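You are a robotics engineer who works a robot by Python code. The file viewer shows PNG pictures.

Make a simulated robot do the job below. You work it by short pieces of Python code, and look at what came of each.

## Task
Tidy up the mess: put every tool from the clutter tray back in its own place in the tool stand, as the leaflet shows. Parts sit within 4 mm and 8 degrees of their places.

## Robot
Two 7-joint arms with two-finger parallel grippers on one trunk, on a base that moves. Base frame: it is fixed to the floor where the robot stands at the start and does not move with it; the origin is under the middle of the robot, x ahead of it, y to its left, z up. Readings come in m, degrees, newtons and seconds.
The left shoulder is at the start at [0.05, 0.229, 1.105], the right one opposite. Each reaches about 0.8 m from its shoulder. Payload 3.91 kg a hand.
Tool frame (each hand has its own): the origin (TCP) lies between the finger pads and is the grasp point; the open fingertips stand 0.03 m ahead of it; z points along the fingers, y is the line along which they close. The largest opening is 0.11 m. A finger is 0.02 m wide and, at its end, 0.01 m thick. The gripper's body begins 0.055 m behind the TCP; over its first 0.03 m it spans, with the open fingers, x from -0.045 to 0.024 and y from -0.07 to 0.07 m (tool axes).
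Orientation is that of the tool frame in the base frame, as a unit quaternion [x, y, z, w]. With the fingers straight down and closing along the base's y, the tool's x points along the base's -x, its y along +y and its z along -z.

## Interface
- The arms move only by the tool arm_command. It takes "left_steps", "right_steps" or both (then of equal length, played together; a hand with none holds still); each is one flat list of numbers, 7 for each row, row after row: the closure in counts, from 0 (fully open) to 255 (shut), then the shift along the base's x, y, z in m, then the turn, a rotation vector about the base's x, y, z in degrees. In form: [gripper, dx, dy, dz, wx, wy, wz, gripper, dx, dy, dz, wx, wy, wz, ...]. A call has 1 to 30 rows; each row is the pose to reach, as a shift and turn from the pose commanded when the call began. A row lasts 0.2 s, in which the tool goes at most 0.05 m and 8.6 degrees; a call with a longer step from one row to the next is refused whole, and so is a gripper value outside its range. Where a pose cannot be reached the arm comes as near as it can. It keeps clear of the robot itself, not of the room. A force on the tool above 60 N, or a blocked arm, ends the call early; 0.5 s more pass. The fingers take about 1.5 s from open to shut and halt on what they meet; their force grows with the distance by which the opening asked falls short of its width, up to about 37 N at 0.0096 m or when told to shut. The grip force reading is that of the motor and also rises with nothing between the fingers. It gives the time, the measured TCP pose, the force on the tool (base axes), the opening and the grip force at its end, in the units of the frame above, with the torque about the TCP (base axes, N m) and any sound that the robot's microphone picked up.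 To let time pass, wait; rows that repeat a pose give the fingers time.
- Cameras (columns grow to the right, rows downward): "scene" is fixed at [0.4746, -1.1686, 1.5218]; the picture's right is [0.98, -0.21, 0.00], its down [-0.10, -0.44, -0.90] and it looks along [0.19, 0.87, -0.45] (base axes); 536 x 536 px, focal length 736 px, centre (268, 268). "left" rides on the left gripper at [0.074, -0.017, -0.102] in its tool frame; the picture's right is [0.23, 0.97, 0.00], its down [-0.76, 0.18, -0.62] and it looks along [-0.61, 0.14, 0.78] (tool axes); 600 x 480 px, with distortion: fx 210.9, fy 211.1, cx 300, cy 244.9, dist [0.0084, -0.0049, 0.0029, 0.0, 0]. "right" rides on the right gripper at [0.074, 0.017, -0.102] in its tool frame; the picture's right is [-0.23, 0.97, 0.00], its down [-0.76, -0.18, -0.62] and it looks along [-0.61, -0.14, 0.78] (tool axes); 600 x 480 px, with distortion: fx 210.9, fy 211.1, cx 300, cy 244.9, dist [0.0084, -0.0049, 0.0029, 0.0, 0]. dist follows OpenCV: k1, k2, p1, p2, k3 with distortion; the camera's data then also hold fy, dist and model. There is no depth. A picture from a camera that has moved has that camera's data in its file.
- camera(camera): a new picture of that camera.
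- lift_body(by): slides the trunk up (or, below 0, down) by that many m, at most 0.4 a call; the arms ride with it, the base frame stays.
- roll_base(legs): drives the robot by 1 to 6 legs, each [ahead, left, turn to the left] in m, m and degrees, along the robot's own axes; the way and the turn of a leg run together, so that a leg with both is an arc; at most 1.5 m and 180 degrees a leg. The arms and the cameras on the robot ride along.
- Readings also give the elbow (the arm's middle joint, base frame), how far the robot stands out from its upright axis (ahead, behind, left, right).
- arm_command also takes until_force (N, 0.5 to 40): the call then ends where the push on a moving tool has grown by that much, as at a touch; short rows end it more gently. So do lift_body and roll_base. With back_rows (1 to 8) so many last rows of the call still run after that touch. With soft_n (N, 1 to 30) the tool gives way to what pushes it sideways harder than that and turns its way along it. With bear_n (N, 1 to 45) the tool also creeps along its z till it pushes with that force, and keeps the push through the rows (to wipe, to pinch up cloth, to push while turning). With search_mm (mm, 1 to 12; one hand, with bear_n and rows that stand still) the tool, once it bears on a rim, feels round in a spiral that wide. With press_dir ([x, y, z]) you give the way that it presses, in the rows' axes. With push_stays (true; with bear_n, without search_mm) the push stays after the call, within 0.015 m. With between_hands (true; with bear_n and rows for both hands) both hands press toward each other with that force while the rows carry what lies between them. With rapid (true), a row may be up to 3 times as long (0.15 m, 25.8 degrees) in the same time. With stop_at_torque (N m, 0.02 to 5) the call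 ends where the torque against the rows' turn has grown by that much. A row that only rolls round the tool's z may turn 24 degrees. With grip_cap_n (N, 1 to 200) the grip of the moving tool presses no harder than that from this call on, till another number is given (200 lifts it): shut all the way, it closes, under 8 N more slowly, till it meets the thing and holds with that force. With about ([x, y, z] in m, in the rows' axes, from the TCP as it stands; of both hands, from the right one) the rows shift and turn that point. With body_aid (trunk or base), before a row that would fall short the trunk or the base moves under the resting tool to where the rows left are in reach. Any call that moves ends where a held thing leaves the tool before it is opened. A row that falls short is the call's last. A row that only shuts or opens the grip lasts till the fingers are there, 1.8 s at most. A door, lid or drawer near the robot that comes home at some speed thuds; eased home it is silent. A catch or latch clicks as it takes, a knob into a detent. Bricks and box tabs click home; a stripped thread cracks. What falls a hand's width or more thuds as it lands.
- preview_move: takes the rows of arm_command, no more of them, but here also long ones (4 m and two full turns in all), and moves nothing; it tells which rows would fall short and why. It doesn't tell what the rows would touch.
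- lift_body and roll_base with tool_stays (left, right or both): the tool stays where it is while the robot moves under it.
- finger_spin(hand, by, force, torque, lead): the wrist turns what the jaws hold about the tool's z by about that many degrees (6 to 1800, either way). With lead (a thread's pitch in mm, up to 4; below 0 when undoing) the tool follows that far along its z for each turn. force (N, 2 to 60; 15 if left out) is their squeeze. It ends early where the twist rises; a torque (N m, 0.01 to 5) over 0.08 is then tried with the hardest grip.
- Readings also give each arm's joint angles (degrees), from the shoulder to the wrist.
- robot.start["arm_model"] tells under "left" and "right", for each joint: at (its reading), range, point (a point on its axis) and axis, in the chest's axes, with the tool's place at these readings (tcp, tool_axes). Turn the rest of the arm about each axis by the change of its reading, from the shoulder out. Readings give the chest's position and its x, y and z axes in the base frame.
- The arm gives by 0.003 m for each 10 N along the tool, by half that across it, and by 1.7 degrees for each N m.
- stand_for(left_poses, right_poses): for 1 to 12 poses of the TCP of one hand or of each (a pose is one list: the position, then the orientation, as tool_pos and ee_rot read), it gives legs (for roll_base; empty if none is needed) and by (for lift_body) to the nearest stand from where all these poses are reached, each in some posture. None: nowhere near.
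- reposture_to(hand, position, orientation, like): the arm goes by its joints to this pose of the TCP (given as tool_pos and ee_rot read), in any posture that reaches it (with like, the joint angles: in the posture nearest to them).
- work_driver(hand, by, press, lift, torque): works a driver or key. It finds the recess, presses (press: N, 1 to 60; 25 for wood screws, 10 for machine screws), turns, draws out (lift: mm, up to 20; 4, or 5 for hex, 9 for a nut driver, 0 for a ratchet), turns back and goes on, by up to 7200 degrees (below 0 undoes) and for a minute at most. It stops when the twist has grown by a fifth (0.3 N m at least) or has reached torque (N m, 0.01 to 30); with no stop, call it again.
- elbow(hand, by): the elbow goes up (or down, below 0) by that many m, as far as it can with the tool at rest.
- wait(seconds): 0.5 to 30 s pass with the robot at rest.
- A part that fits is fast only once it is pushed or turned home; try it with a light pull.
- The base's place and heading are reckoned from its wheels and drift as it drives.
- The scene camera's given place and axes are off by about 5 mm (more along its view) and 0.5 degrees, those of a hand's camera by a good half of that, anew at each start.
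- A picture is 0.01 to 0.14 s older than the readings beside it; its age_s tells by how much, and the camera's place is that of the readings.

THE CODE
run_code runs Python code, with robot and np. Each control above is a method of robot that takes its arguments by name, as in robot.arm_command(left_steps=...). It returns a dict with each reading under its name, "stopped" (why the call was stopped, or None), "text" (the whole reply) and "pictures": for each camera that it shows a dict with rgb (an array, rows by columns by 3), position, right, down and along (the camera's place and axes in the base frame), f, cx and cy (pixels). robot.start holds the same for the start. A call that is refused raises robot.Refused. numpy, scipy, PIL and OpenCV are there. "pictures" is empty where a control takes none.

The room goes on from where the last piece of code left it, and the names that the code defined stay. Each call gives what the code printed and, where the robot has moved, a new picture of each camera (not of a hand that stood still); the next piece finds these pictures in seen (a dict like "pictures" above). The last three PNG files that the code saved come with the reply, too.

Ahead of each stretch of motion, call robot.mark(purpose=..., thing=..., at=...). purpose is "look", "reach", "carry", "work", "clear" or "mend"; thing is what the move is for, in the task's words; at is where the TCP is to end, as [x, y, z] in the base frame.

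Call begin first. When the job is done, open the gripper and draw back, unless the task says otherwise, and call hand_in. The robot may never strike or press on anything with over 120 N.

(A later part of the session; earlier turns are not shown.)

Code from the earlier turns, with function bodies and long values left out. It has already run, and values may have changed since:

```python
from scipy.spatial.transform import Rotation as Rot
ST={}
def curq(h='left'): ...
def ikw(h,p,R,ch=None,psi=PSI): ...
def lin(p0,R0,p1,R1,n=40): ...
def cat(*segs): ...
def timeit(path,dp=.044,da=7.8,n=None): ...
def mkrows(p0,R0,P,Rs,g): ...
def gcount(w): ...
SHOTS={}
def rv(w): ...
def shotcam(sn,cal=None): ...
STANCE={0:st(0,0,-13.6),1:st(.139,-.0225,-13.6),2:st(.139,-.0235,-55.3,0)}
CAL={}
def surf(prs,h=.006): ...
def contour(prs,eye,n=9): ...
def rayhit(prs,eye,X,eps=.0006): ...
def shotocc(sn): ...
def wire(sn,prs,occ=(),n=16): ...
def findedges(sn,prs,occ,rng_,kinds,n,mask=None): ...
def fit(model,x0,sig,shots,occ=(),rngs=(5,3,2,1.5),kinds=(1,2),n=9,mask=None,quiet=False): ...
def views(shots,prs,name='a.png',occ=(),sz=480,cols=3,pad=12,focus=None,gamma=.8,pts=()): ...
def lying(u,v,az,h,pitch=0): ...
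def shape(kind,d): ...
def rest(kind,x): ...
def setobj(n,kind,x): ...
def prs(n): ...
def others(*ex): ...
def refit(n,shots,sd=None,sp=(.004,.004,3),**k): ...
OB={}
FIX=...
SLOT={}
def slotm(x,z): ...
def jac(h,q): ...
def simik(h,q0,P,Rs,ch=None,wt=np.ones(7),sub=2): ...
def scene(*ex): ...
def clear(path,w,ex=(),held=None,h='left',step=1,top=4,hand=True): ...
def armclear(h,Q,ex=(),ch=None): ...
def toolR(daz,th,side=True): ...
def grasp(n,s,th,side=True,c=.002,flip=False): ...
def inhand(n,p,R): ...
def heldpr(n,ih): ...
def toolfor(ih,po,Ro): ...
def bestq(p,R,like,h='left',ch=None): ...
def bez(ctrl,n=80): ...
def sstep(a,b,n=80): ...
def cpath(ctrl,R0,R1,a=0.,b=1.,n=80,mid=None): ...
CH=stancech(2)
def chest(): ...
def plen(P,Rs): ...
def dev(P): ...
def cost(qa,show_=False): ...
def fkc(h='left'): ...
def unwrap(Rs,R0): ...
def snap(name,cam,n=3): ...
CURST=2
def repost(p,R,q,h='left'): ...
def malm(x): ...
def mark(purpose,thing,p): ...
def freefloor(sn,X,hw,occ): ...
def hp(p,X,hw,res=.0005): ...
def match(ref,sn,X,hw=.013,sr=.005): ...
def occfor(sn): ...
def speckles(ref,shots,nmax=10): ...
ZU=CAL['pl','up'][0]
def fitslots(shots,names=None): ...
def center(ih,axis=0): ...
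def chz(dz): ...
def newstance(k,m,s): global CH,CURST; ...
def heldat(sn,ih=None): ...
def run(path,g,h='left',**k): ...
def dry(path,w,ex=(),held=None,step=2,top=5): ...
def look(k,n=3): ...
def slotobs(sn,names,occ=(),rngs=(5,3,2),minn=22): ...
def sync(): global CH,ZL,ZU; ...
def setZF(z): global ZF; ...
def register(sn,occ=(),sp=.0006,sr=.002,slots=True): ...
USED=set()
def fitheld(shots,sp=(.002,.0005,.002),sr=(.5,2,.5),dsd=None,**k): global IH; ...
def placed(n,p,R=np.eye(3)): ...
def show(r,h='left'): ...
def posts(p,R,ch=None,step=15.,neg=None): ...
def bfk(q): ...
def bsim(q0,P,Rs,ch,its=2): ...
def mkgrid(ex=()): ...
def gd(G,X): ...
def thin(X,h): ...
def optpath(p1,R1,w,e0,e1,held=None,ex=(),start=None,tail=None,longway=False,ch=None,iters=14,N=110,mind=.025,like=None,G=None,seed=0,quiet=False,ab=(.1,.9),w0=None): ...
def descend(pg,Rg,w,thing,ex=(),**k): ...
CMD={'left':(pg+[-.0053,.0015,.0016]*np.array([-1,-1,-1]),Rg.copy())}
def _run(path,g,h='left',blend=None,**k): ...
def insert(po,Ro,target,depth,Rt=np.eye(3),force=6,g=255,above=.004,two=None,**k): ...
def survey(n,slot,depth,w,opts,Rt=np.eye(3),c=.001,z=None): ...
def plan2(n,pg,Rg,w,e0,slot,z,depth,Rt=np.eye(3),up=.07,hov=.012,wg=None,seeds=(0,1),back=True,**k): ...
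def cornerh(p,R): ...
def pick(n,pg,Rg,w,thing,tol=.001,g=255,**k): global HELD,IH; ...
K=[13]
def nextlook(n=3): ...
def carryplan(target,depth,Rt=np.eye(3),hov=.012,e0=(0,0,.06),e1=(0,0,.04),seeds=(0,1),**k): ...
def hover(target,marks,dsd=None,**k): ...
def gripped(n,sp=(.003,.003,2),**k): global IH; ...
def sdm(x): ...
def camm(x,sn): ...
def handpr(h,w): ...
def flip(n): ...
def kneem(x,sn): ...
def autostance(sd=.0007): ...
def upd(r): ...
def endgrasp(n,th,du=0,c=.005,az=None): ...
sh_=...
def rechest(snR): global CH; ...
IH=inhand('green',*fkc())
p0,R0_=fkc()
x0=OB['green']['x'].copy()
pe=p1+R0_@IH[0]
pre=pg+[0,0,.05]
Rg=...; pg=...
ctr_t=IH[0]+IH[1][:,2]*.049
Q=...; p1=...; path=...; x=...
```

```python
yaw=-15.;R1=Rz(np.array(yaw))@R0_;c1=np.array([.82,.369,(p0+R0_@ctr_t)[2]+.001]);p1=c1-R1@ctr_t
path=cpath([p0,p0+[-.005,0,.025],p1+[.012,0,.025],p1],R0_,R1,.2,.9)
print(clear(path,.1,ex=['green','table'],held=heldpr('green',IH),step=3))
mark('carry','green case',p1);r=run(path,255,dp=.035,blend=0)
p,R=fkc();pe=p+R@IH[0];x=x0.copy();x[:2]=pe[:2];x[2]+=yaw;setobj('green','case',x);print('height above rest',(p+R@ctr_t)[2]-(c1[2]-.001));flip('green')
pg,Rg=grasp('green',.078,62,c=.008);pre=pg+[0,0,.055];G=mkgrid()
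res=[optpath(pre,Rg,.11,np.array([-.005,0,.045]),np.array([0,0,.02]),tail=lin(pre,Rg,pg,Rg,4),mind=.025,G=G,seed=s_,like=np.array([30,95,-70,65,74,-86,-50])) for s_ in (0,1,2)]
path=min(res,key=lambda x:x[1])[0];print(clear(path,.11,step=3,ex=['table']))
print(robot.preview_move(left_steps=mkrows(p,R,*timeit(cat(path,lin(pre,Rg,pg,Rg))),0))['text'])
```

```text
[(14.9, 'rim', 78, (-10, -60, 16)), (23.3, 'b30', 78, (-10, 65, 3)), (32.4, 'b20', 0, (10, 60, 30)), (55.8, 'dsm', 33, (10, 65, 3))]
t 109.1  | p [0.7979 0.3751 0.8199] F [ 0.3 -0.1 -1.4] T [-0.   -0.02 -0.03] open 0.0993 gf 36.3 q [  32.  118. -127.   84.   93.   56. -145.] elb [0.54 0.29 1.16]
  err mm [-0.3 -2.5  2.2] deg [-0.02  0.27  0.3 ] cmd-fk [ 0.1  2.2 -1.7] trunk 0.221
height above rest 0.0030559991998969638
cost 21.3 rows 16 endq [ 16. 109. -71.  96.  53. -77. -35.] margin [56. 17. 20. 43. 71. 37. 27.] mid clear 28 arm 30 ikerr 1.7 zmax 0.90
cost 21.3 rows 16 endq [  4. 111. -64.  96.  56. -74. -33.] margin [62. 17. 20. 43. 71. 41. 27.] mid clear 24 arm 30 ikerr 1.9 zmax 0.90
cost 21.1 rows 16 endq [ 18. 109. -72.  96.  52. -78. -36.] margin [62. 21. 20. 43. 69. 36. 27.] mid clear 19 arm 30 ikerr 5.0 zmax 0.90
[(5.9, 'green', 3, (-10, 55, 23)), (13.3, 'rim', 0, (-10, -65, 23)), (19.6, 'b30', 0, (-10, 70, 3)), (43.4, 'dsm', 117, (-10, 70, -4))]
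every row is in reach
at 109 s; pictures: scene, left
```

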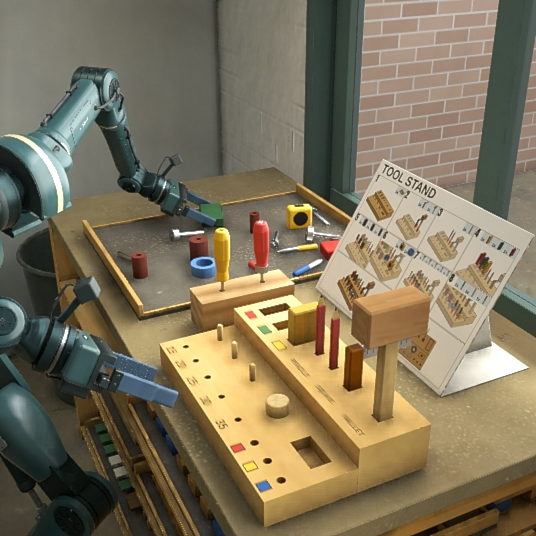

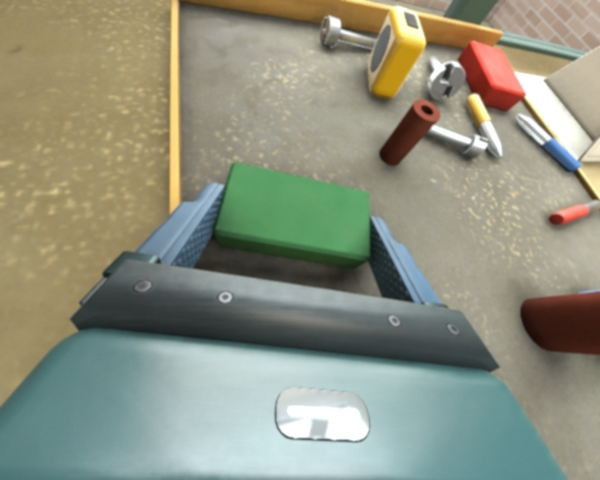

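```python
def rebase(path):
    """bend the start of a planned path onto the present pose"""
    P,Rs=path;p,R=fkc();f=(1-np.linspace(0,1,len(P)))[:,None]**2
    return P+(p-P[0])*f,rv(Rot.from_matrix(R@Rs[0].T).as_rotvec()*f)@Rs
path=res[0][0];p,R=fkc()
r=run(lin(p,R,p-[0,0,.003],R,5),255,gend=0,n=1,blend=0);HELD=None
mark('reach','green case',pg);r=run(rebase(path),(0,gcount(.068),.45,.9))
sh_=nextlook();refit('green',sh_[:1],sd=[.002,.001,0]);views(sh_[:1],prs('green'),'b.png',sz=500)
```

```text
t 109.8  | p [0.7967 0.3748 0.8157] F [ 0.1  0.6 -0.2] T [-0.01 -0.01  0.  ] open 0.1101 gf 0.2 q [  32.  117. -128.   83.   94.   56. -145.] elb [0.55 0.29 1.16]
  err mm [ 0.6 -0.2 -0.3] deg [-0.06 -0.06  0.01] cmd-fk [-0.5  2.4 -1.4] trunk 0.221
Traceback (most recent call last):
  File "code92", line 8, in <module>
    mark('reach','green case',pg);r=run(rebase(path),(0,gcount(.068),.45,.9))
                                    ~~~^^^^^^^^^^^^^^^^^^^^^^^^^^^^^^^^^^^^^^
  File "code50", line 5, in run
    q0=curq(h);ch=CH;r=_run(path,g,h,**k)
                       ~~~~^^^^^^^^^^^^^^
  File "code63", line 11, in _run
    with contextlib.redirect_stdout(buf): r=_run0((P2,R2),g,h,**k)
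                                            ~~~~~^^^^^^^^^^^^^^^^^
  File "code56", line 13, in _run
    if not tx.startswith('every'): raise RuntimeError(tx)
                                   ^^^^^^^^^^^^^^^^^^^^^^
RuntimeError: left hand would fall short: row 13, 14, 15, 16 (row 13: joint 1, 2, 5 at its end (1 is at the shoulder); short by 0.005 m and 3.0 degrees; another posture of the arm reaches the last pose; with body_aid the robot looks for a place from which the rows are in reach)
at 110 s; pictures: scene, left
```

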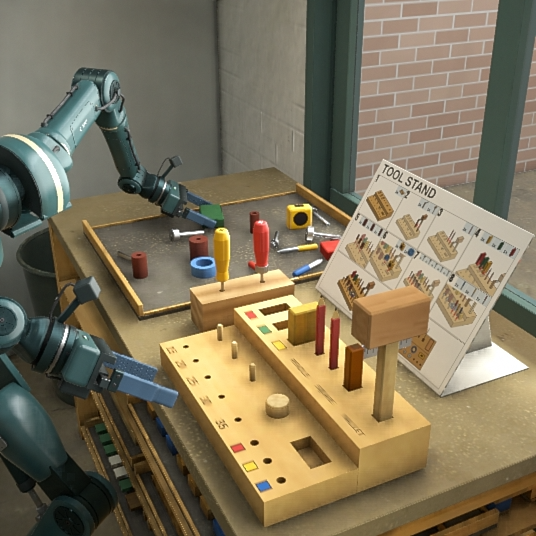

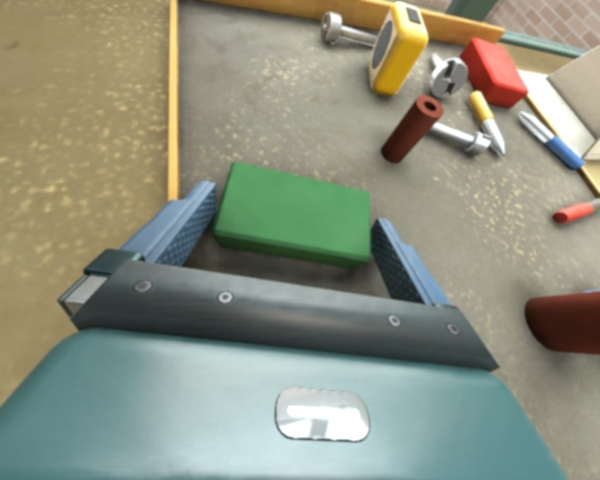

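```python
def pv(path,g=0):
    Pn,Rn=timeit(path);i=np.unique(np.linspace(0,len(Pn)-1,30).round().astype(int))
    return robot.preview_move(left_steps=mkrows(path[0][0],path[1][0],Pn[i],Rn[i],g))['text']
def robust(path,tail=None,n=4):
    rg=np.random.default_rng(1);o=[]
    for k in range(n):
        P,Rs=path;b=np.sin(np.linspace(0,np.pi,len(P)))[:,None]*(k>0);pp=(P+b*rg.normal(0,.003,3),rv(b*rg.normal(0,.015,3))@Rs)
        o.append(pv(cat(pp,tail) if tail is not None else pp).startswith('every'))
    return o
snap('L23','left',3);K[0]=23;refit('green',['L23'],sd=[.002,.001,0])
pg,Rg=grasp('green',.078,62,c=.008);pre=pg+[0,0,.06];G=mkgrid();tl=lin(pre,Rg,pg,Rg,10);res=[]
for s_ in range(5):
    res.append(optpath(pre,Rg,.11,np.array([-.005,0,.045]),np.array([0,0,.02]),tail=lin(pre,Rg,pg,Rg,4),mind=.025,G=G,seed=s_+5,like=np.array([40,105,-80,95,50,-80,-40])))
    Q=res[-1][2];k=np.argmin(np.abs(Q[:,5]));print('   cross',Q[k].round(),robust(res[-1][0],tl))
```

```text
fit [   0.835     0.4121 -107.3434    0.0974    0.0511    0.0232] sd [0.0002 0.0001 0.236  0.0002 0.0003 0.    ] {'L23': (41, 0.18)}
cost 20.1 rows 16 endq [ 21. 108. -74.  96.  52. -79. -37.] margin [57. 20. 19. 42. 70. 34. 27.] mid clear 24 arm 30 ikerr 5.8 zmax 0.90
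   cross [ -6. 124. -87.  78.  81.   3. -89.] [True, True, True, True]
cost 20.1 rows 17 endq [ 30. 108. -80.  96.  50. -82. -39.] margin [60. 17. 19. 43. 70. 31. 27.] mid clear 20 arm 30 ikerr 3.3 zmax 0.91
   cross [   4.  129.  -87.   87.   81.    1. -105.] [True, True, True, True]
cost 19.5 rows 16 endq [ 20. 109. -73.  96.  52. -79. -37.] margin [60. 14. 19. 36. 66. 35. 27.] mid clear 21 arm 30 ikerr 4.3 zmax 0.89
   cross [  0. 132. -88.  93.  85.  -1. -95.] [True, True, True, True]
cost 20.5 rows 16 endq [ 29. 108. -79.  96.  50. -81. -38.] margin [64. 18. 19. 38. 70. 31. 27.] mid clear 30 arm 30 ikerr 2.7 zmax 0.91
   cross [   2.  126.  -85.   79.   85.   -1. -101.] [True, True, True, True]
cost 19.5 rows 16 endq [ 24. 108. -76.  96.  51. -80. -37.] margin [62. 23. 19. 43. 70. 33. 27.] mid clear 19 arm 30 ikerr 3.3 zmax 0.89
   cross [   1.  124.  -87.   79.   85.   -0. -108.] [True, True, True, True]
at 110 s; pictures: scene
```

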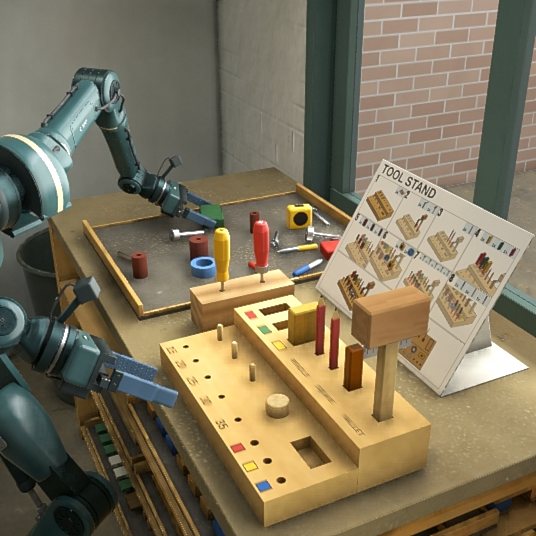

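```python
path=res[3][0];print(clear(path,.11,step=3,ex=['table']))
mark('reach','green case',pg);r=run(path,(0,gcount(.068),.5,.9))
sh_=nextlook();refit('green',sh_[:1],sd=[.002,.001,0]);views(sh_[:1],prs('green'),'b.png',sz=500)
```

```text
[(5.2, 'green', 3, (-10, 55, 23)), (11.8, 'rim', 0, (-10, -65, 16)), (16.8, 'b30', 0, (-10, 70, 3)), (46.4, 'dsm', 117, (-10, 70, -4))]
Traceback (most recent call last):
  File "code94", line 3, in <module>
    mark('reach','green case',pg);r=run(path,(0,gcount(.068),.5,.9))
                                    ~~~^^^^^^^^^^^^^^^^^^^^^^^^^^^^^
  File "code50", line 5, in run
    q0=curq(h);ch=CH;r=_run(path,g,h,**k)
                       ~~~~^^^^^^^^^^^^^^
  File "code63", line 11, in _run
    with contextlib.redirect_stdout(buf): r=_run0((P2,R2),g,h,**k)
                                            ~~~~~^^^^^^^^^^^^^^^^^
  File "code56", line 13, in _run
    if not tx.startswith('every'): raise RuntimeError(tx)
                                   ^^^^^^^^^^^^^^^^^^^^^^
RuntimeError: left hand would fall short: row 12, 13, 14, 15, 16 (row 12: joint 1, 2, 5 at its end (1 is at the shoulder); short by 0.008 m and 4.0 degrees; another posture of the arm reaches the last pose; with body_aid the robot looks for a place from which the rows are in reach)
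at 110 s; pictures: scene
```

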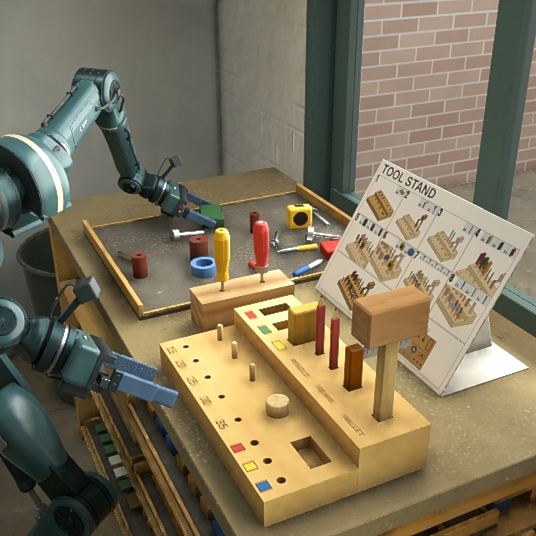

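```python
for i,rr in enumerate(res):
    p_=rr[0];print(i,[pv(p_)[:75],pv(cat(p_,tl))[:30],pv(cat(p_,lin(pre,Rg,pre-[0,0,.02],Rg)))[:30],pv(cat(p_,lin(pre,Rg,pre+[0,0,.02],Rg)))[:30]])
p_=res[3][0];Pn,Rn=timeit(cat(p_,tl));print(len(Pn))
for k in range(9,len(Pn)+1): print(k,robot.preview_move(left_steps=mkrows(p_[0][0],p_[1][0],Pn[:k],Rn[:k],0))['text'][:130])
```

```text
0 ['every row is in reach', 'every row is in reach', 'every row is in reach', 'every row is in reach']
1 ['every row is in reach', 'every row is in reach', 'every row is in reach', 'every row is in reach']
2 ['every row is in reach', 'every row is in reach', 'every row is in reach', 'every row is in reach']
3 ['every row is in reach', 'every row is in reach', 'every row is in reach', 'every row is in reach']
4 ['every row is in reach', 'every row is in reach', 'every row is in reach', 'every row is in reach']
17
9 every row is in reach
10 every row is in reach
11 every row is in reach
12 every row is in reach
13 every row is in reach
14 every row is in reach
15 every row is in reach
16 every row is in reach
17 every row is in reach
at 110 s; pictures: scene
```

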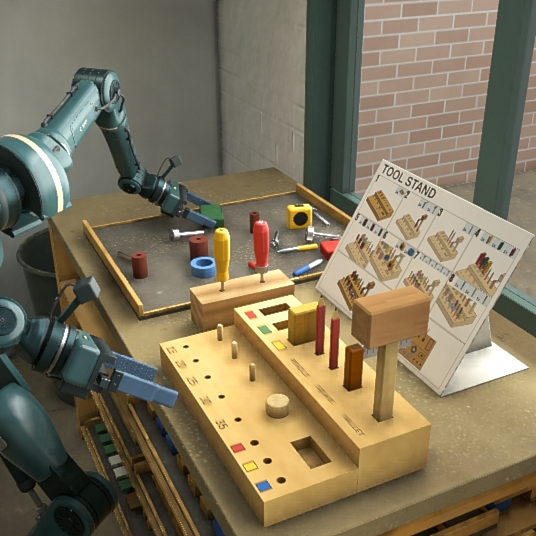

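```python
Pn,Rn=timeit(p_);n_=len(Pn);Gr=gcount(.068)*np.clip((np.arange(1,n_+1)/n_-.5)/.4,0,1)
print(robot.preview_move(left_steps=mkrows(p_[0][0],p_[1][0],Pn,Rn,Gr))['text'][:100])
p,R=fkc();off=CMD['left'][0]-p;ow=Rot.from_matrix(CMD['left'][1]@R.T).as_rotvec();print(off,np.degrees(ow))
f=np.linspace(0,1,len(p_[0]))[:,None]*.5;print(pv((p_[0]-off*f,rv(-ow*f)@p_[1]))[:100])
print(np.abs(path[0]-p_[0]).max(),n_)
for rr in res: print(robust(rr[0],n=10))
```

```text
left hand would fall short: row 12, 13, 14, 15, 16 (row 12: joint 1, 2, 5 at its end (1 is at the sh
[-0.0005  0.0024 -0.0014] [ 0.2019  0.0845 -0.029 ]
every row is in reach
0.0 16
[True, True, True, True, True, True, True, True, True, True]
[True, True, True, True, True, True, True, True, True, True]
[True, True, True, True, True, True, True, True, True, True]
[True, True, True, True, True, True, True, True, True, True]
[True, True, True, True, True, True, True, True, True, True]
at 110 s; pictures: scene
```

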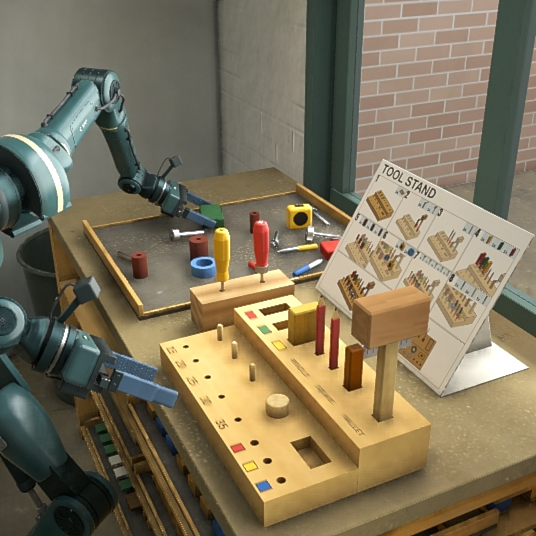

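```python
t_=np.arange(1,n_+1)/n_
for nm,Gr in (('0',0*t_),('97',0*t_+97),('255',0*t_+255),('early',97*np.clip((t_-.2)/.2,0,1)),('last',97*(t_>.99)),('late',97*np.clip((t_-.8)/.2,0,1)),('small',5*np.clip((t_-.5)/.4,0,1)),('mid',97.*(t_>.5))):
    print(nm,[robot.preview_move(left_steps=mkrows(rr[0][0][0],rr[0][1][0],*timeit(rr[0],n=n_),Gr if len(timeit(rr[0],n=n_)[0])==n_ else np.interp(np.linspace(0,1,len(timeit(rr[0],n=n_)[0])),t_,Gr)))['text'][:48] for rr in (res[0],res[3],res[4])])
```

```text
0 ['every row is in reach', 'every row is in reach', 'every row is in reach']
97 ['every row is in reach', 'every row is in reach', 'every row is in reach']
255 ['every row is in reach', 'every row is in reach', 'every row is in reach']
early ['every row is in reach', 'every row is in reach', 'every row is in reach']
last ['every row is in reach', 'every row is in reach', 'every row is in reach']
late ['every row is in reach', 'every row is in reach', 'every row is in reach']
small ['every row is in reach', 'left hand would fall short: row 12, 13, 14, 15, ', 'every row is in reach']
mid ['every row is in reach', 'left hand would fall short: row 12, 13, 14, 15, ', 'every row is in reach']
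at 110 s; pictures: scene
```

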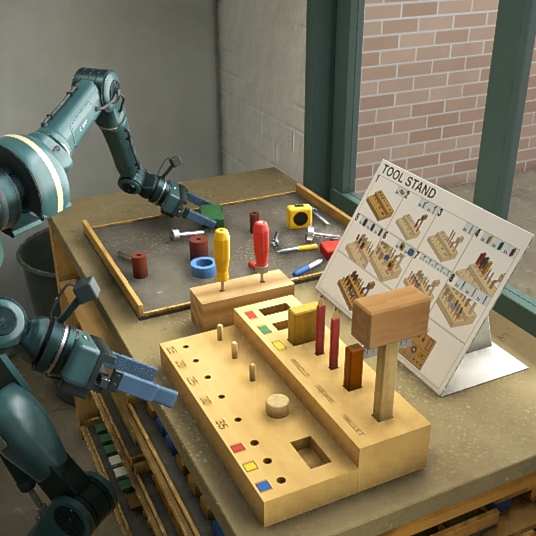

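```python
path=res[0][0];cl=clear(path,.11,step=3,ex=['table']);print(cl)
mark('reach','green case',pg);r=run(path,(0,gcount(.068),.78,1.))
sh_=nextlook();refit('green',sh_[:1],sd=[.002,.001,0]);views(sh_[:1],prs('green'),'b.png',sz=500)
```

```text
[(5.0, 'green', 3, (-10, 55, 23)), (11.8, 'rim', 0, (-10, -65, 16)), (16.8, 'b30', 0, (-10, 70, 3)), (46.5, 'dsm', 117, (-10, 70, -4))]
t 113.7  | p [0.8061 0.3204 0.8791] F [-0.3 -0.3 -0.3] T [0.01 0.04 0.05] open 0.0678 gf 0.0 q [ 26. 116. -73. 100.  54. -82. -44.] elb [0.56 0.27 1.17]
  err mm [0.2 1.8 0.5] deg [ 0.03  0.32 -0.01] cmd-fk [-0.4 -0.6 -1.2] trunk 0.221
fit [   0.8341    0.4138 -108.0276    0.0993    0.0529    0.0232] sd [0.0004 0.0004 0.3487 0.0004 0.0004 0.    ] {'L24': (62, 0.33)}
at 114 s; pictures: scene, left, b.png
```

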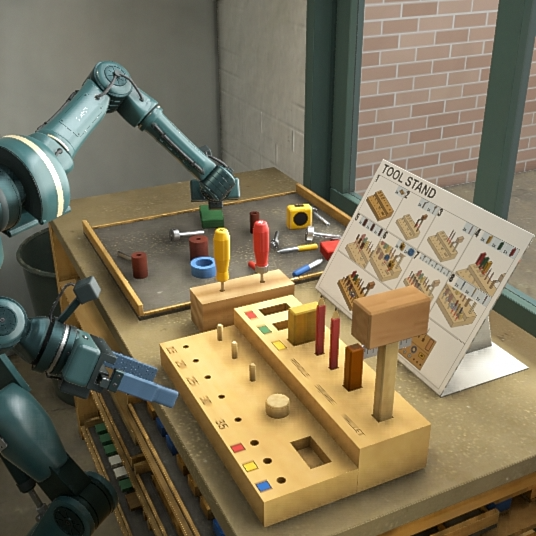

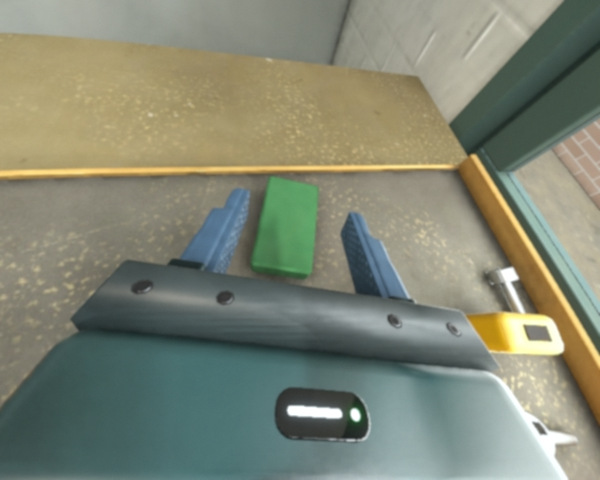

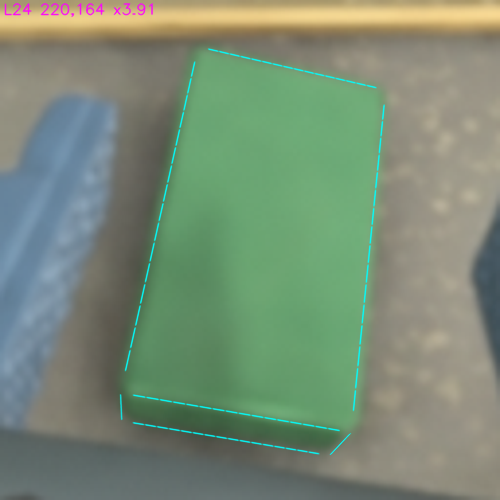

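```python
pg,Rg=grasp('green',.077,62,c=.007)
pick('green',pg,Rg,.068,'green case',tol=.0025);sn=gripped('green');IH=center(IH)
tgt=np.array([*SLOT['green'][:2],ZU]);pp,Rp=toolfor(IH,tgt-[0,0,.04],np.eye(3));print(clear((pp,Rp),.068,ex=['green']))
for dz in (0,.06):
    q,m,E=ikw('left',pp,Rp,chz(dz),np.arange(30,181,15.));k=(q[:,5]<0)&(q[:,2]<10)
    print(dz,[(int(a[2]),float(round(e[2],2)),armclear('left',a,['green'],chz(dz))[0][0]) for a,e in zip(q[k],E[k])])
path,ok=carryplan(tgt,.04)
```

```text
[(7.4, 'green', 60, (-10, -34, 30)), (20.2, 'b30', 76, (-22, -60, -55)), (20.9, 'dbig', 76, (-45, -18, -165)), (32.2, 'dsm', 76, (-7, 60, -55))]

  err mm [-0.1 -0.6  3. ] deg [-0.02 -0.05 -0.14] cmd-fk [-0.1  0.3 -3.6] trunk 0.221
  corner above floor 10.0 F [-0.1  0.1 -0.3]
t 116.3  | p [0.8026 0.3203 0.8165] F [-0.1  0.1  1.1] T [0.01 0.01 0.02] open 0.0537 gf 36.9 q [ 24. 109. -77.  97.  50. -79. -37.] elb [0.58 0.26 1.14]
  err mm [-0.7 -0.3 -0.9] deg [-0.17 -0.02 -0.1 ] cmd-fk [ 0.6  0.6 -2.7] trunk 0.221
  corner above floor 6.0
fit [   0.8358    0.4145 -109.5008    0.0993    0.0529    0.0232] sd [0.0003 0.0002 0.2697 0.     0.     0.    ] {'L25': (49, 0.54)}
in hand [0.0324 0.0014 0.0973]
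[(16.3, 'sd', 0, (95, -34, -115)), (29.8, 'stand', 0, (10, -44, 30)), (38.7, 'yellow', 0, (-10, 34, 30))]
0 [(-2, 0.88, -31), (-14, 0.92, -4), (-29, 0.96, 22), (-55, 1.02, 43), (-93, 1.07, 63), (-130, 1.13, 76)]
0.06 [(0, 0.91, -15), (-11, 0.95, 9), (-26, 0.99, 31), (-48, 1.05, 53), (-84, 1.1, 70), (-123, 1.16, 81)]
cost 26.2 rows 20 endq [-38. 125.  22.  99. 125. -39. -18.] margin [ 28.  19.  70.  33.  35.  14. 117.] mid clear 41 arm 30 ikerr 1.1 zmax 1.12
cost 25.4 rows 19 endq [-40. 122.  27.  99. 120. -42. -15.] margin [ 26.  21.  70.  37.  39.  13. 109.] mid clear 39 arm 30 ikerr 1.8 zmax 1.05
[(17.9, 'dbig', 0, (-45, -18, -165)), (18.0, 'b30', 0, (-22, -60, -55)), (19.5, 'stand', 117, (22, -26, 103)), (19.8, 'rim', 0, (22, -26, 103))]
every row is in reach
at 116 s; pictures: scene, left
```

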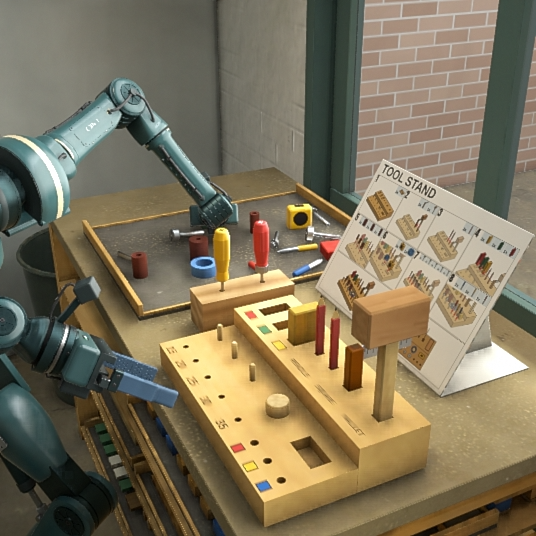

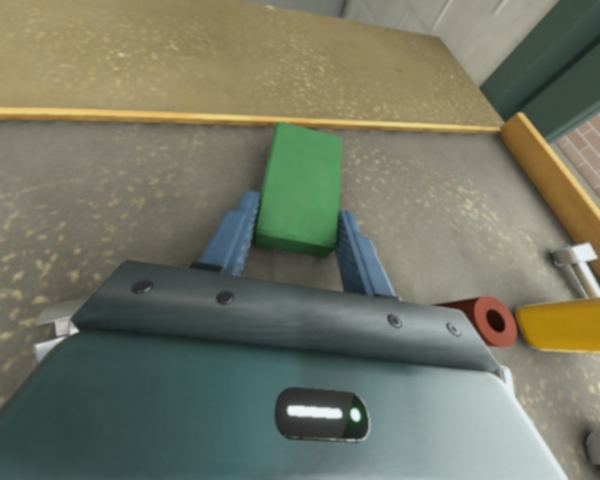

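```python
s=open('/workdir/runs/start0/opt.py').read().replace('c+=.05*np.linalg.norm(Q[:,-1]-like','c+=.08*np.linalg.norm(Q[:,-1]-like');open('/workdir/runs/start0/opt.py','w').write(s);exec(s)
path,ok=carryplan(tgt,.04,like=np.array([95,62,-105,100,90,-50,-5]),seeds=(0,1,2))
print(ok,simik('left',curq(),path[0][::3],path[1][::3])[::5].round())
```

```text
cost 32.1 rows 22 endq [ 59.  65. -45.  99.  83. -80.  -7.] margin [ 90.  29.  70.  37.  56.  22. 124.] mid clear 38 arm 30 ikerr 1.3 zmax 1.04
cost 31.6 rows 21 endq [ 54.  63. -38.  99.  81. -83.  -7.] margin [ 90.  32.  70.  39.  67.  19. 123.] mid clear 38 arm 30 ikerr 0.7 zmax 1.01
cost 31.7 rows 20 endq [ 55.  64. -40.  99.  81. -82.  -7.] margin [ 90.  30.  70.  38.  75.  21. 127.] mid clear 40 arm 30 ikerr 0.7 zmax 1.01
[(17.9, 'dbig', 0, (-45, -18, -165)), (18.0, 'b30', 0, (-22, -60, -55)), (19.5, 'stand', 117, (22, -26, 103)), (19.8, 'rim', 0, (22, -26, 103))]
every row is in reach
True [[ 24. 109. -77.  97.  50. -79. -37.]
 [ 28. 115. -67. 104.  56. -88. -43.]
 [ 35. 113. -54. 105.  68. -95. -47.]
 [ 43. 109. -45.  99.  80. -94. -49.]
 [ 50. 103. -42.  92.  92. -89. -49.]
 [ 54.  92. -35.  85.  96. -89. -45.]
 [ 61.  77. -32.  85.  91. -94. -32.]
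 [ 65.  65. -34.  92.  86. -95. -14.]]
at 116 s; pictures: scene
```

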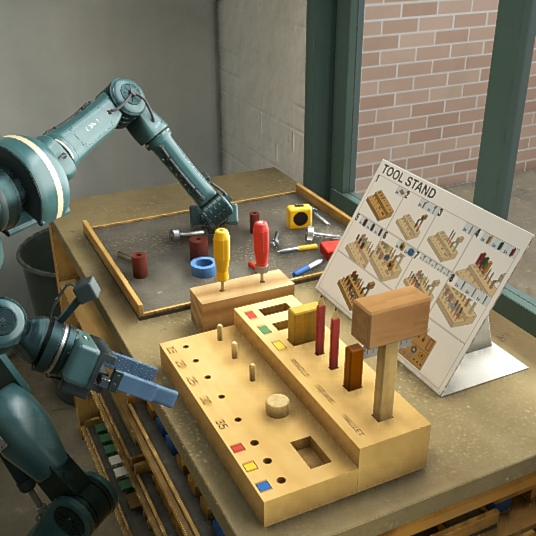

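```python
mark('carry','green case',path[0][-1]-[0,0,.05]);r=run(path,255)
po,Ro,sh_=hover(tgt,slotm(SLOT['green'],ZU),dsd=[.002,.001,.001])
p,R=fkc();tl=lin(p,R,p-[0,0,.055],R,8);print(armclear('left',simik('left',curq(),*tl),['green']),clear(tl,.068,ex=['green']))
```

```text
t 121.0  | p [ 0.7111 -0.2549  0.9736] F [ 0.7 -0.5 -0.3] T [-0.02 -0.03 -0.01] open 0.0537 gf 36.9 q [ 63.  62. -39.  98.  83. -90.  -6.] elb [0.66 0.1  1.01]
  err mm [0.4 0.  0.6] deg [-0.11 -0.02 -0.37] cmd-fk [-0.4 -0.  -0.6] trunk 0.221
  R26 13 marks, rms 0.08 corr [-0.  -0.2 -0.2 -0.2  0.6 -0.7]
  L26 5 marks, rms 0.17 corr [-0.2  0.1 -0.7  0.7 -1.1 -0.2]
shift [-0.5 -0.4 -1.8] turn [ 0.3  1.1 -0. ] d [97.7 53.1 22.9] | end [ 0.7098 -0.2719  0.8715] axis [ 0.003 -0.019  1.   ] yaw -0.5
off [-0.6  2.1 13.6]
[(30, 'sd'), (101, 'dbig')] [(15.7, 'sd', 7, (95, -34, -115)), (27.4, 'stand', 7, (10, -44, 30)), (38.5, 'yellow', 5, (-10, 34, 30))]
at 121 s; pictures: scene, left, a.png
```

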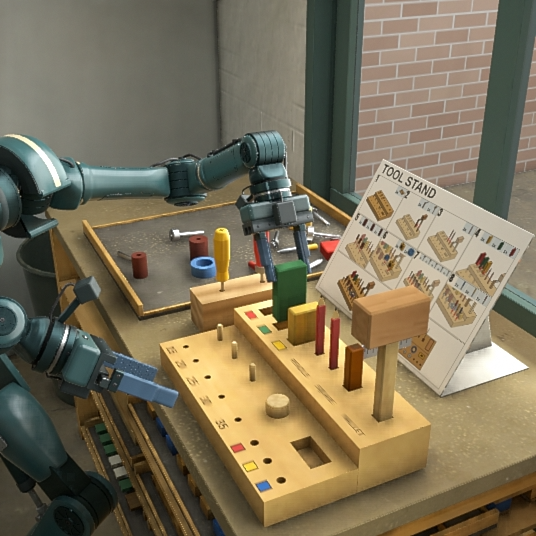

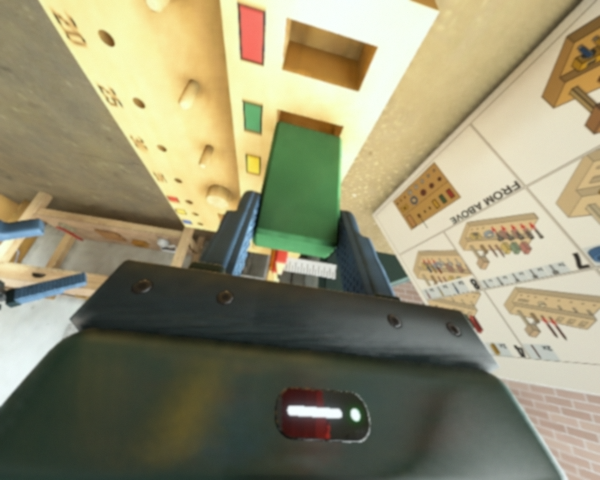

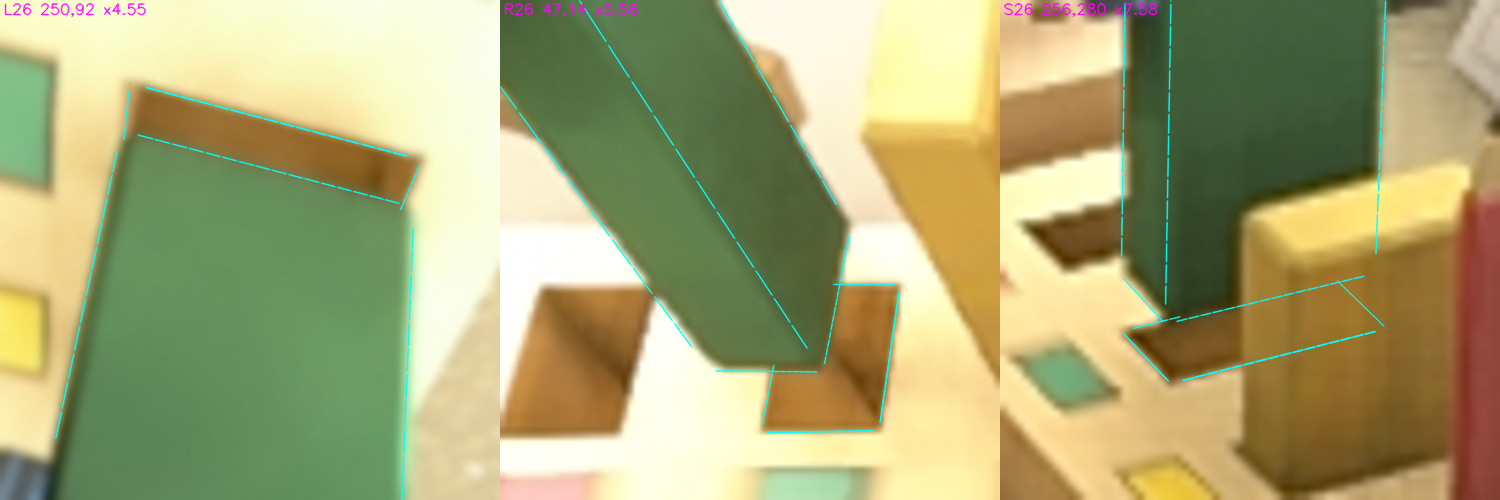

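```python
e=insert(po,Ro,tgt,.046,force=5,two=True)
if e[2]<-.035:
    placed('green',[*SLOT['green'][:2],ZU-.0395]);USED.add('green');HELD=None
    refit('red',['L21','L18','L12'],sd=[.001,.001,0]);print(OB['red']['x'])
    for n in ('pyellow','pblue'): refit(n,['L18','L12','L21','R2'],kinds=(1,),quiet=True)
    survey('red',SLOT['red'],.04,.066,[(th,s,True) for th in (52,55,58) for s in (.078,.083)],c=.008)
```

```text
err mm [-0.   0.8 -0. ] deg [-0.1   0.03  0.02] cmd-fk [-0.3 -0.9 -0.6] trunk 0.221
  at rim [-0.1  0.7  5. ]
t 124.8 STOP: stopped in row 12 (left hand): the force on the tool changed by as much as was asked; the  | p [ 0.709  -0.2576  0.9214] F [ 0.4 -0.7  0. ] T [-0.02  0.    0.  ] open 0.0537 gf 36.4 q [ 54.  64. -39. 100.  81. -80.  -7.] elb [0.65 0.12 0.99]
  err mm [-1.1 -0.1  8.5] deg [-0.24 -0.08 -0.03] cmd-fk None trunk 0.22
  end rel. to rim [ -0.9  -0.5 -37.4]
fit [  1.0654   0.0394 167.5444   0.0989   0.0536   0.0225] sd [0.0002 0.0002 0.1718 0.0002 0.0002 0.    ] {'L21': (64, 0.43), 'L18': (63, 0.41), 'L12': (36, 0.33)}
[  1.0654   0.0394 167.5444   0.0989   0.0536   0.0225]
red 52 0.078 True [(12.2, 'pyellow'), (19.4, 'pblue'), (26.7, 'b35')] | [(4.7, 'sd'), (25.6, 'stand')]
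red 52 0.083 True [(9.3, 'pyellow'), (16.5, 'pblue'), (27.2, 'b35')] | [(8.5, 'sd'), (30.6, 'stand')]
red 55 0.078 True [(10.9, 'pyellow'), (18.1, 'pblue'), (26.6, 'b35')] | [(11.3, 'sd'), (26.4, 'stand')]
red 55 0.083 True [(8.2, 'pyellow'), (15.4, 'pblue'), (27.2, 'b35')] | [(12.8, 'sd'), (31.4, 'stand')]
red 58 0.078 True [(9.5, 'pyellow'), (16.7, 'pblue'), (26.6, 'b35')] | [(10.8, 'sd'), (27.3, 'stand')]
red 58 0.083 True [(7.2, 'pyellow'), (14.4, 'pblue'), (27.2, 'b35')] | [(11.3, 'sd'), (32.3, 'stand')]
at 125 s; pictures: scene, left
```

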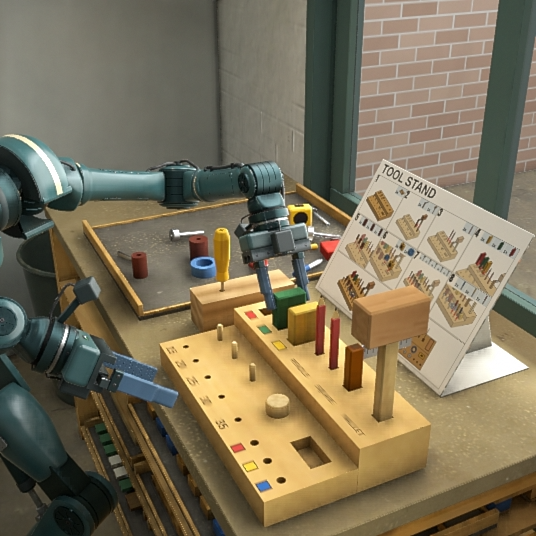

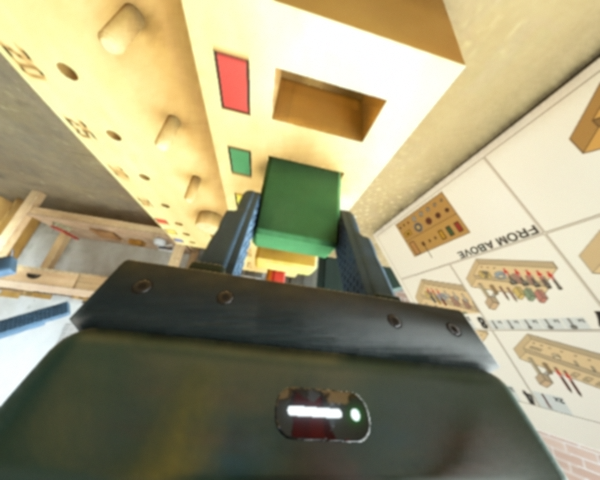

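```python
pg,Rg=grasp('red',.079,55,c=.008)
path=plan2('red',pg,Rg,.07,[0,0,.075],SLOT['red'],ZU,.04,wg=.053,up=.06,seeds=(0,1,2))
print(clear(path,.07,ex=['green'],step=2),robust(path))
```

```text
cost 25.3 rows 20 endq [ 50.  96. -80.  84.  29. -24. -95.] margin [100.  41.  67.  42.  80.  16.  57.] mid clear 35 arm 30 ikerr 1.2 zmax 1.00
cost 25.5 rows 20 endq [ 48.  96. -79.  84.  29. -24. -95.] margin [103.  41.  68.  42.  80.  23.  58.] mid clear 34 arm 30 ikerr 1.2 zmax 1.01
cost 25.5 rows 20 endq [ 50.  96. -81.  84.  29. -24. -95.] margin [99. 41. 66. 44. 80. 16. 56.] mid clear 33 arm 30 ikerr 1.2 zmax 1.01
[(7.9, 'green', 0, (-3, 35, 10)), (13.8, 'sd', 0, (95, -34, -115)), (30.9, 'stand', 0, (10, -45, 30)), (38.1, 'yellow', 0, (-10, 35, 30))]
every row is in reach
cost 24.7 rows 21 endq [ 50.  84. -46. 109.  95. -61. -12.] margin [103.  39.  67.  35.  66.  24.  65.] mid clear 40 arm 30 ikerr 1.2 zmax 1.02
[(13.8, 'sd', 0, (95, -34, -115)), (30.9, 'stand', 0, (10, -45, 30)), (38.1, 'yellow', 0, (-10, 35, 30)), (43.1, 'leaf', 94, (10, 45, 30))] [True, True, True, True]
at 125 s; pictures: scene
```

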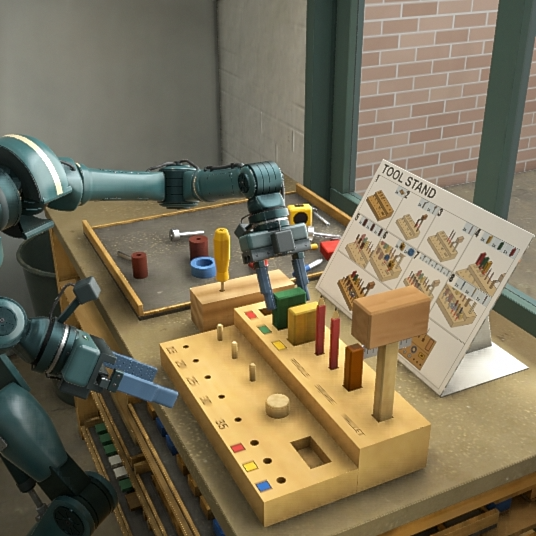

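```python
mark('clear','green case',path[0][-1])
r=run(path,gcount(.068),gstart=gcount(.068))
sh_=nextlook();register(sh_[1],sp=.0015);refit('red',sh_[:1],sd=[.002,.001,0])
views(sh_[1:],prs('green')+prs('yellow'),'a.png',sz=400,occ=FIX['stand']);views(sh_[:1],prs('red')+prs('pyellow')+prs('pblue'),'b.png',sz=600)
```

```text
t 129.9  | p [0.973  0.0598 0.8778] F [ 0.  -0.4 -0.1] T [0.04 0.02 0.  ] open 0.0681 gf 0.0 q [  49.  100.  -71.   86.   43.  -28. -111.] elb [0.6  0.26 1.09]
  err mm [ 4.5 -2.6 -3.3] deg [-0.25 -0.24  0.11] cmd-fk [-4.5  2.6  3.3] trunk 0.22
  R27 12 marks, rms 0.04 corr [-0.3 -0.4 -0.2  0.1  0.6 -1.3]
fit [  1.0668   0.0393 168.011    0.0975   0.0554   0.0225] sd [0.0002 0.0002 0.2195 0.0003 0.0002 0.    ] {'L27': (59, 0.13)}
at 130 s; pictures: scene, left, a.png, b.png
```

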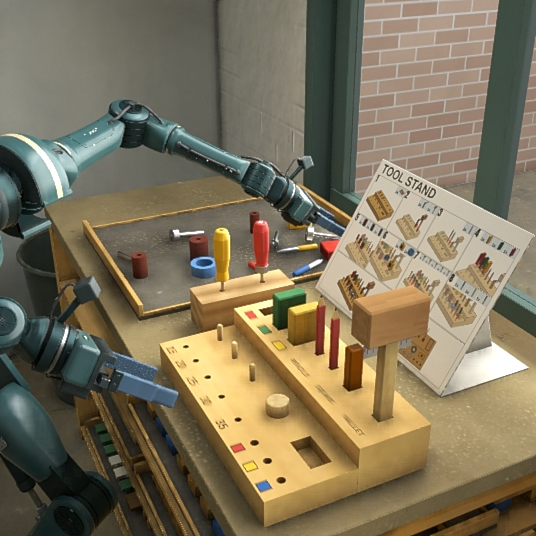

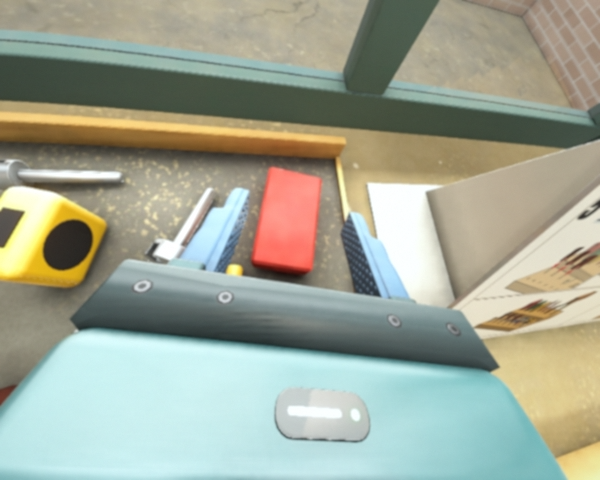

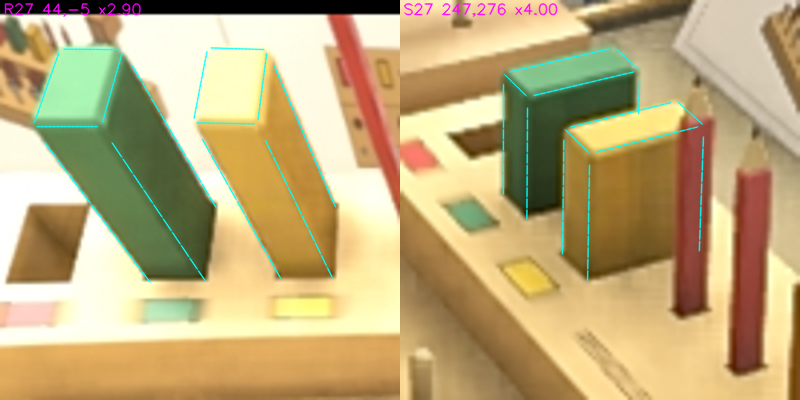

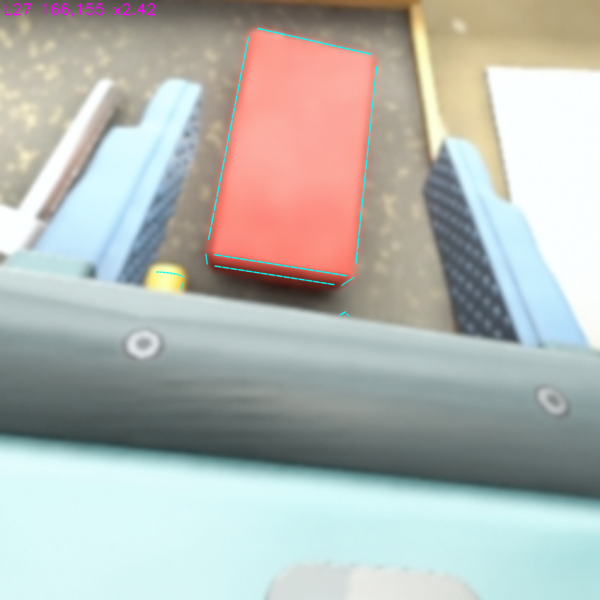

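```python
OB['red']['d'][1]=.053;pg,Rg=grasp('red',.078,55,c=.008)
pick('red',pg,Rg,.068,'red case',tol=.0025);sn=gripped('red')
assert .05<ST['left_opening']<.056
IH=center(IH);tgt=np.array([*SLOT['red'][:2],ZU])
path,ok=carryplan(tgt,.04,e1=(0,0,.05),like=np.array([60,80,-60,109,95,-61,-12]));print(robust(path))
```

```text
[(7.4, 'red', 60, (-10, -34, 30)), (13.2, 'pyellow', 76, (-10, -42, 3)), (21.0, 'pblue', 76, (-10, 34, 3)), (25.9, 'rim', 76, (-10, 44, 30))]

  err mm [-0.5  0.8  0.4] deg [-0.06 -0.22  0.34] cmd-fk [-1.8  0.5  1.2] trunk 0.22
  corner above floor 8.5 F [0.2 0.9 0.9]
t 132.1  | p [0.9721 0.0599 0.8222] F [ 0.4 -0.1  0.5] T [-0.    0.03 -0.02] open 0.0537 gf 36.7 q [ 48.  96. -78.  83.  28. -25. -94.] elb [0.6  0.25 1.08]
  corner above floor 8.2
fit [  1.0673   0.0408 168.611    0.0975   0.053    0.0225] sd [0.0001 0.0002 0.2213 0.     0.     0.    ] {'L28': (37, 0.28)}
in hand [ 0.0372 -0.0012  0.0926]
cost 25.7 rows 21 endq [ 58.  84. -54. 109.  95. -61. -12.] margin [98. 45. 69. 35. 65. 30. 69.] mid clear 41 arm 30 ikerr 0.8 zmax 1.03
cost 25.8 rows 21 endq [ 58.  84. -54. 109.  95. -61. -12.] margin [98. 43. 69. 34. 64. 30. 68.] mid clear 39 arm 30 ikerr 0.7 zmax 1.03
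[(11.1, 'pyellow', 0, (-10, -42, 3)), (12.0, 'pblue', 0, (-21, 27, 15)), (21.4, 'stand', 117, (28, -26, 99)), (26.7, 'rim', 0, (28, 26, 99))]
every row is in reach
[True, True, True, True]
at 132 s; pictures: scene, left
```

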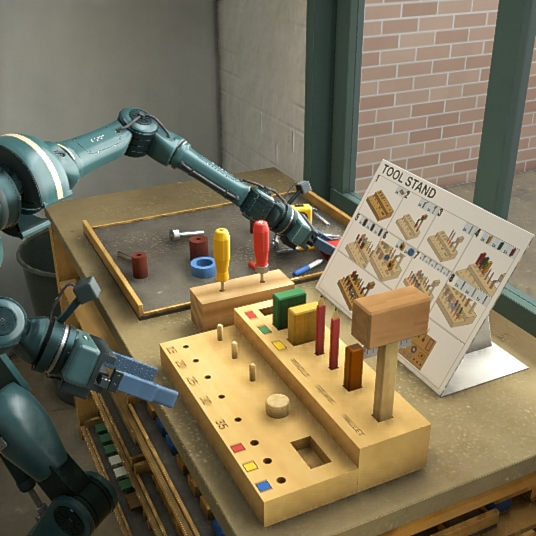

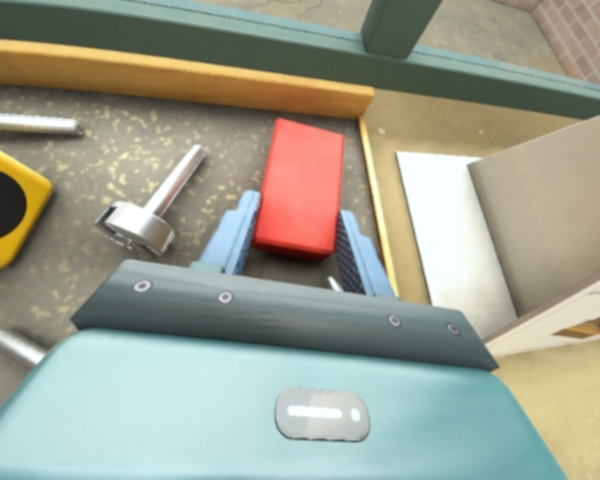

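```python
print(clear(path,.054,ex=['red','table','pyellow','pblue','stand','rim'],held=heldpr('red',IH),step=2))
mark('carry','red case',path[0][-1]-[0,0,.05]);r=run(path,255)
po,Ro,sh_=hover(tgt,slotm(SLOT['red'],ZU),dsd=[.001,.001,.001])
p,R=fkc();pp,Rp=toolfor((R.T@(po-p),R.T@Ro),tgt-[0,0,.041],np.eye(3));tl=lin(p,R,pp,Rp,8);print(armclear('left',simik('left',curq(),*tl),['red']),clear(tl,.068,ex=['red']))
```

```text
[(32.4, 'green', 118, (28, -26, 99)), (33.1, 'b35', 0, (-10, -42, 3)), (33.9, 'sd', 118, (80, -31, -96)), (38.9, 'leaf', 56, (28, 26, 99))]
t 137.0  | p [ 0.7087 -0.1973  0.9646] F [ 0.4 -0.2 -0.9] T [-0.01  0.01  0.03] open 0.0537 gf 36.7 q [ 61.  82. -48. 108.  96. -70. -10.] elb [0.64 0.19 1.05]
  err mm [-0.6 -1.9 -1.7] deg [-0.28 -0.26  0.19] cmd-fk [0.6 1.9 1.7] trunk 0.22
  R29 11 marks, rms 0.07 corr [-0.1 -0.1 -0.4 -0.2  0.6 -0.7]
  L29 3 marks, rms 0.15 corr [ 0.1  0.6 -2.8  1.9 -1.5 -0.5]
shift [ 2.1 -0.1 -4. ] turn [ 0.1 -2.7 -0. ] d [96.8 53.3 22.8] | end [ 0.7101 -0.2202  0.868 ] axis [-0.004  0.05   0.999] yaw 0.1
off [-0.1 -1.3 10.1]
[(58, 'sd'), (145, 'dmid')] [(8.2, 'sd', 7, (76, -29, -100)), (26.6, 'stand', 7, (10, -44, 30)), (36.6, 'green', 7, (-10, -34, 30))]
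at 137 s; pictures: scene, left, a.png
```

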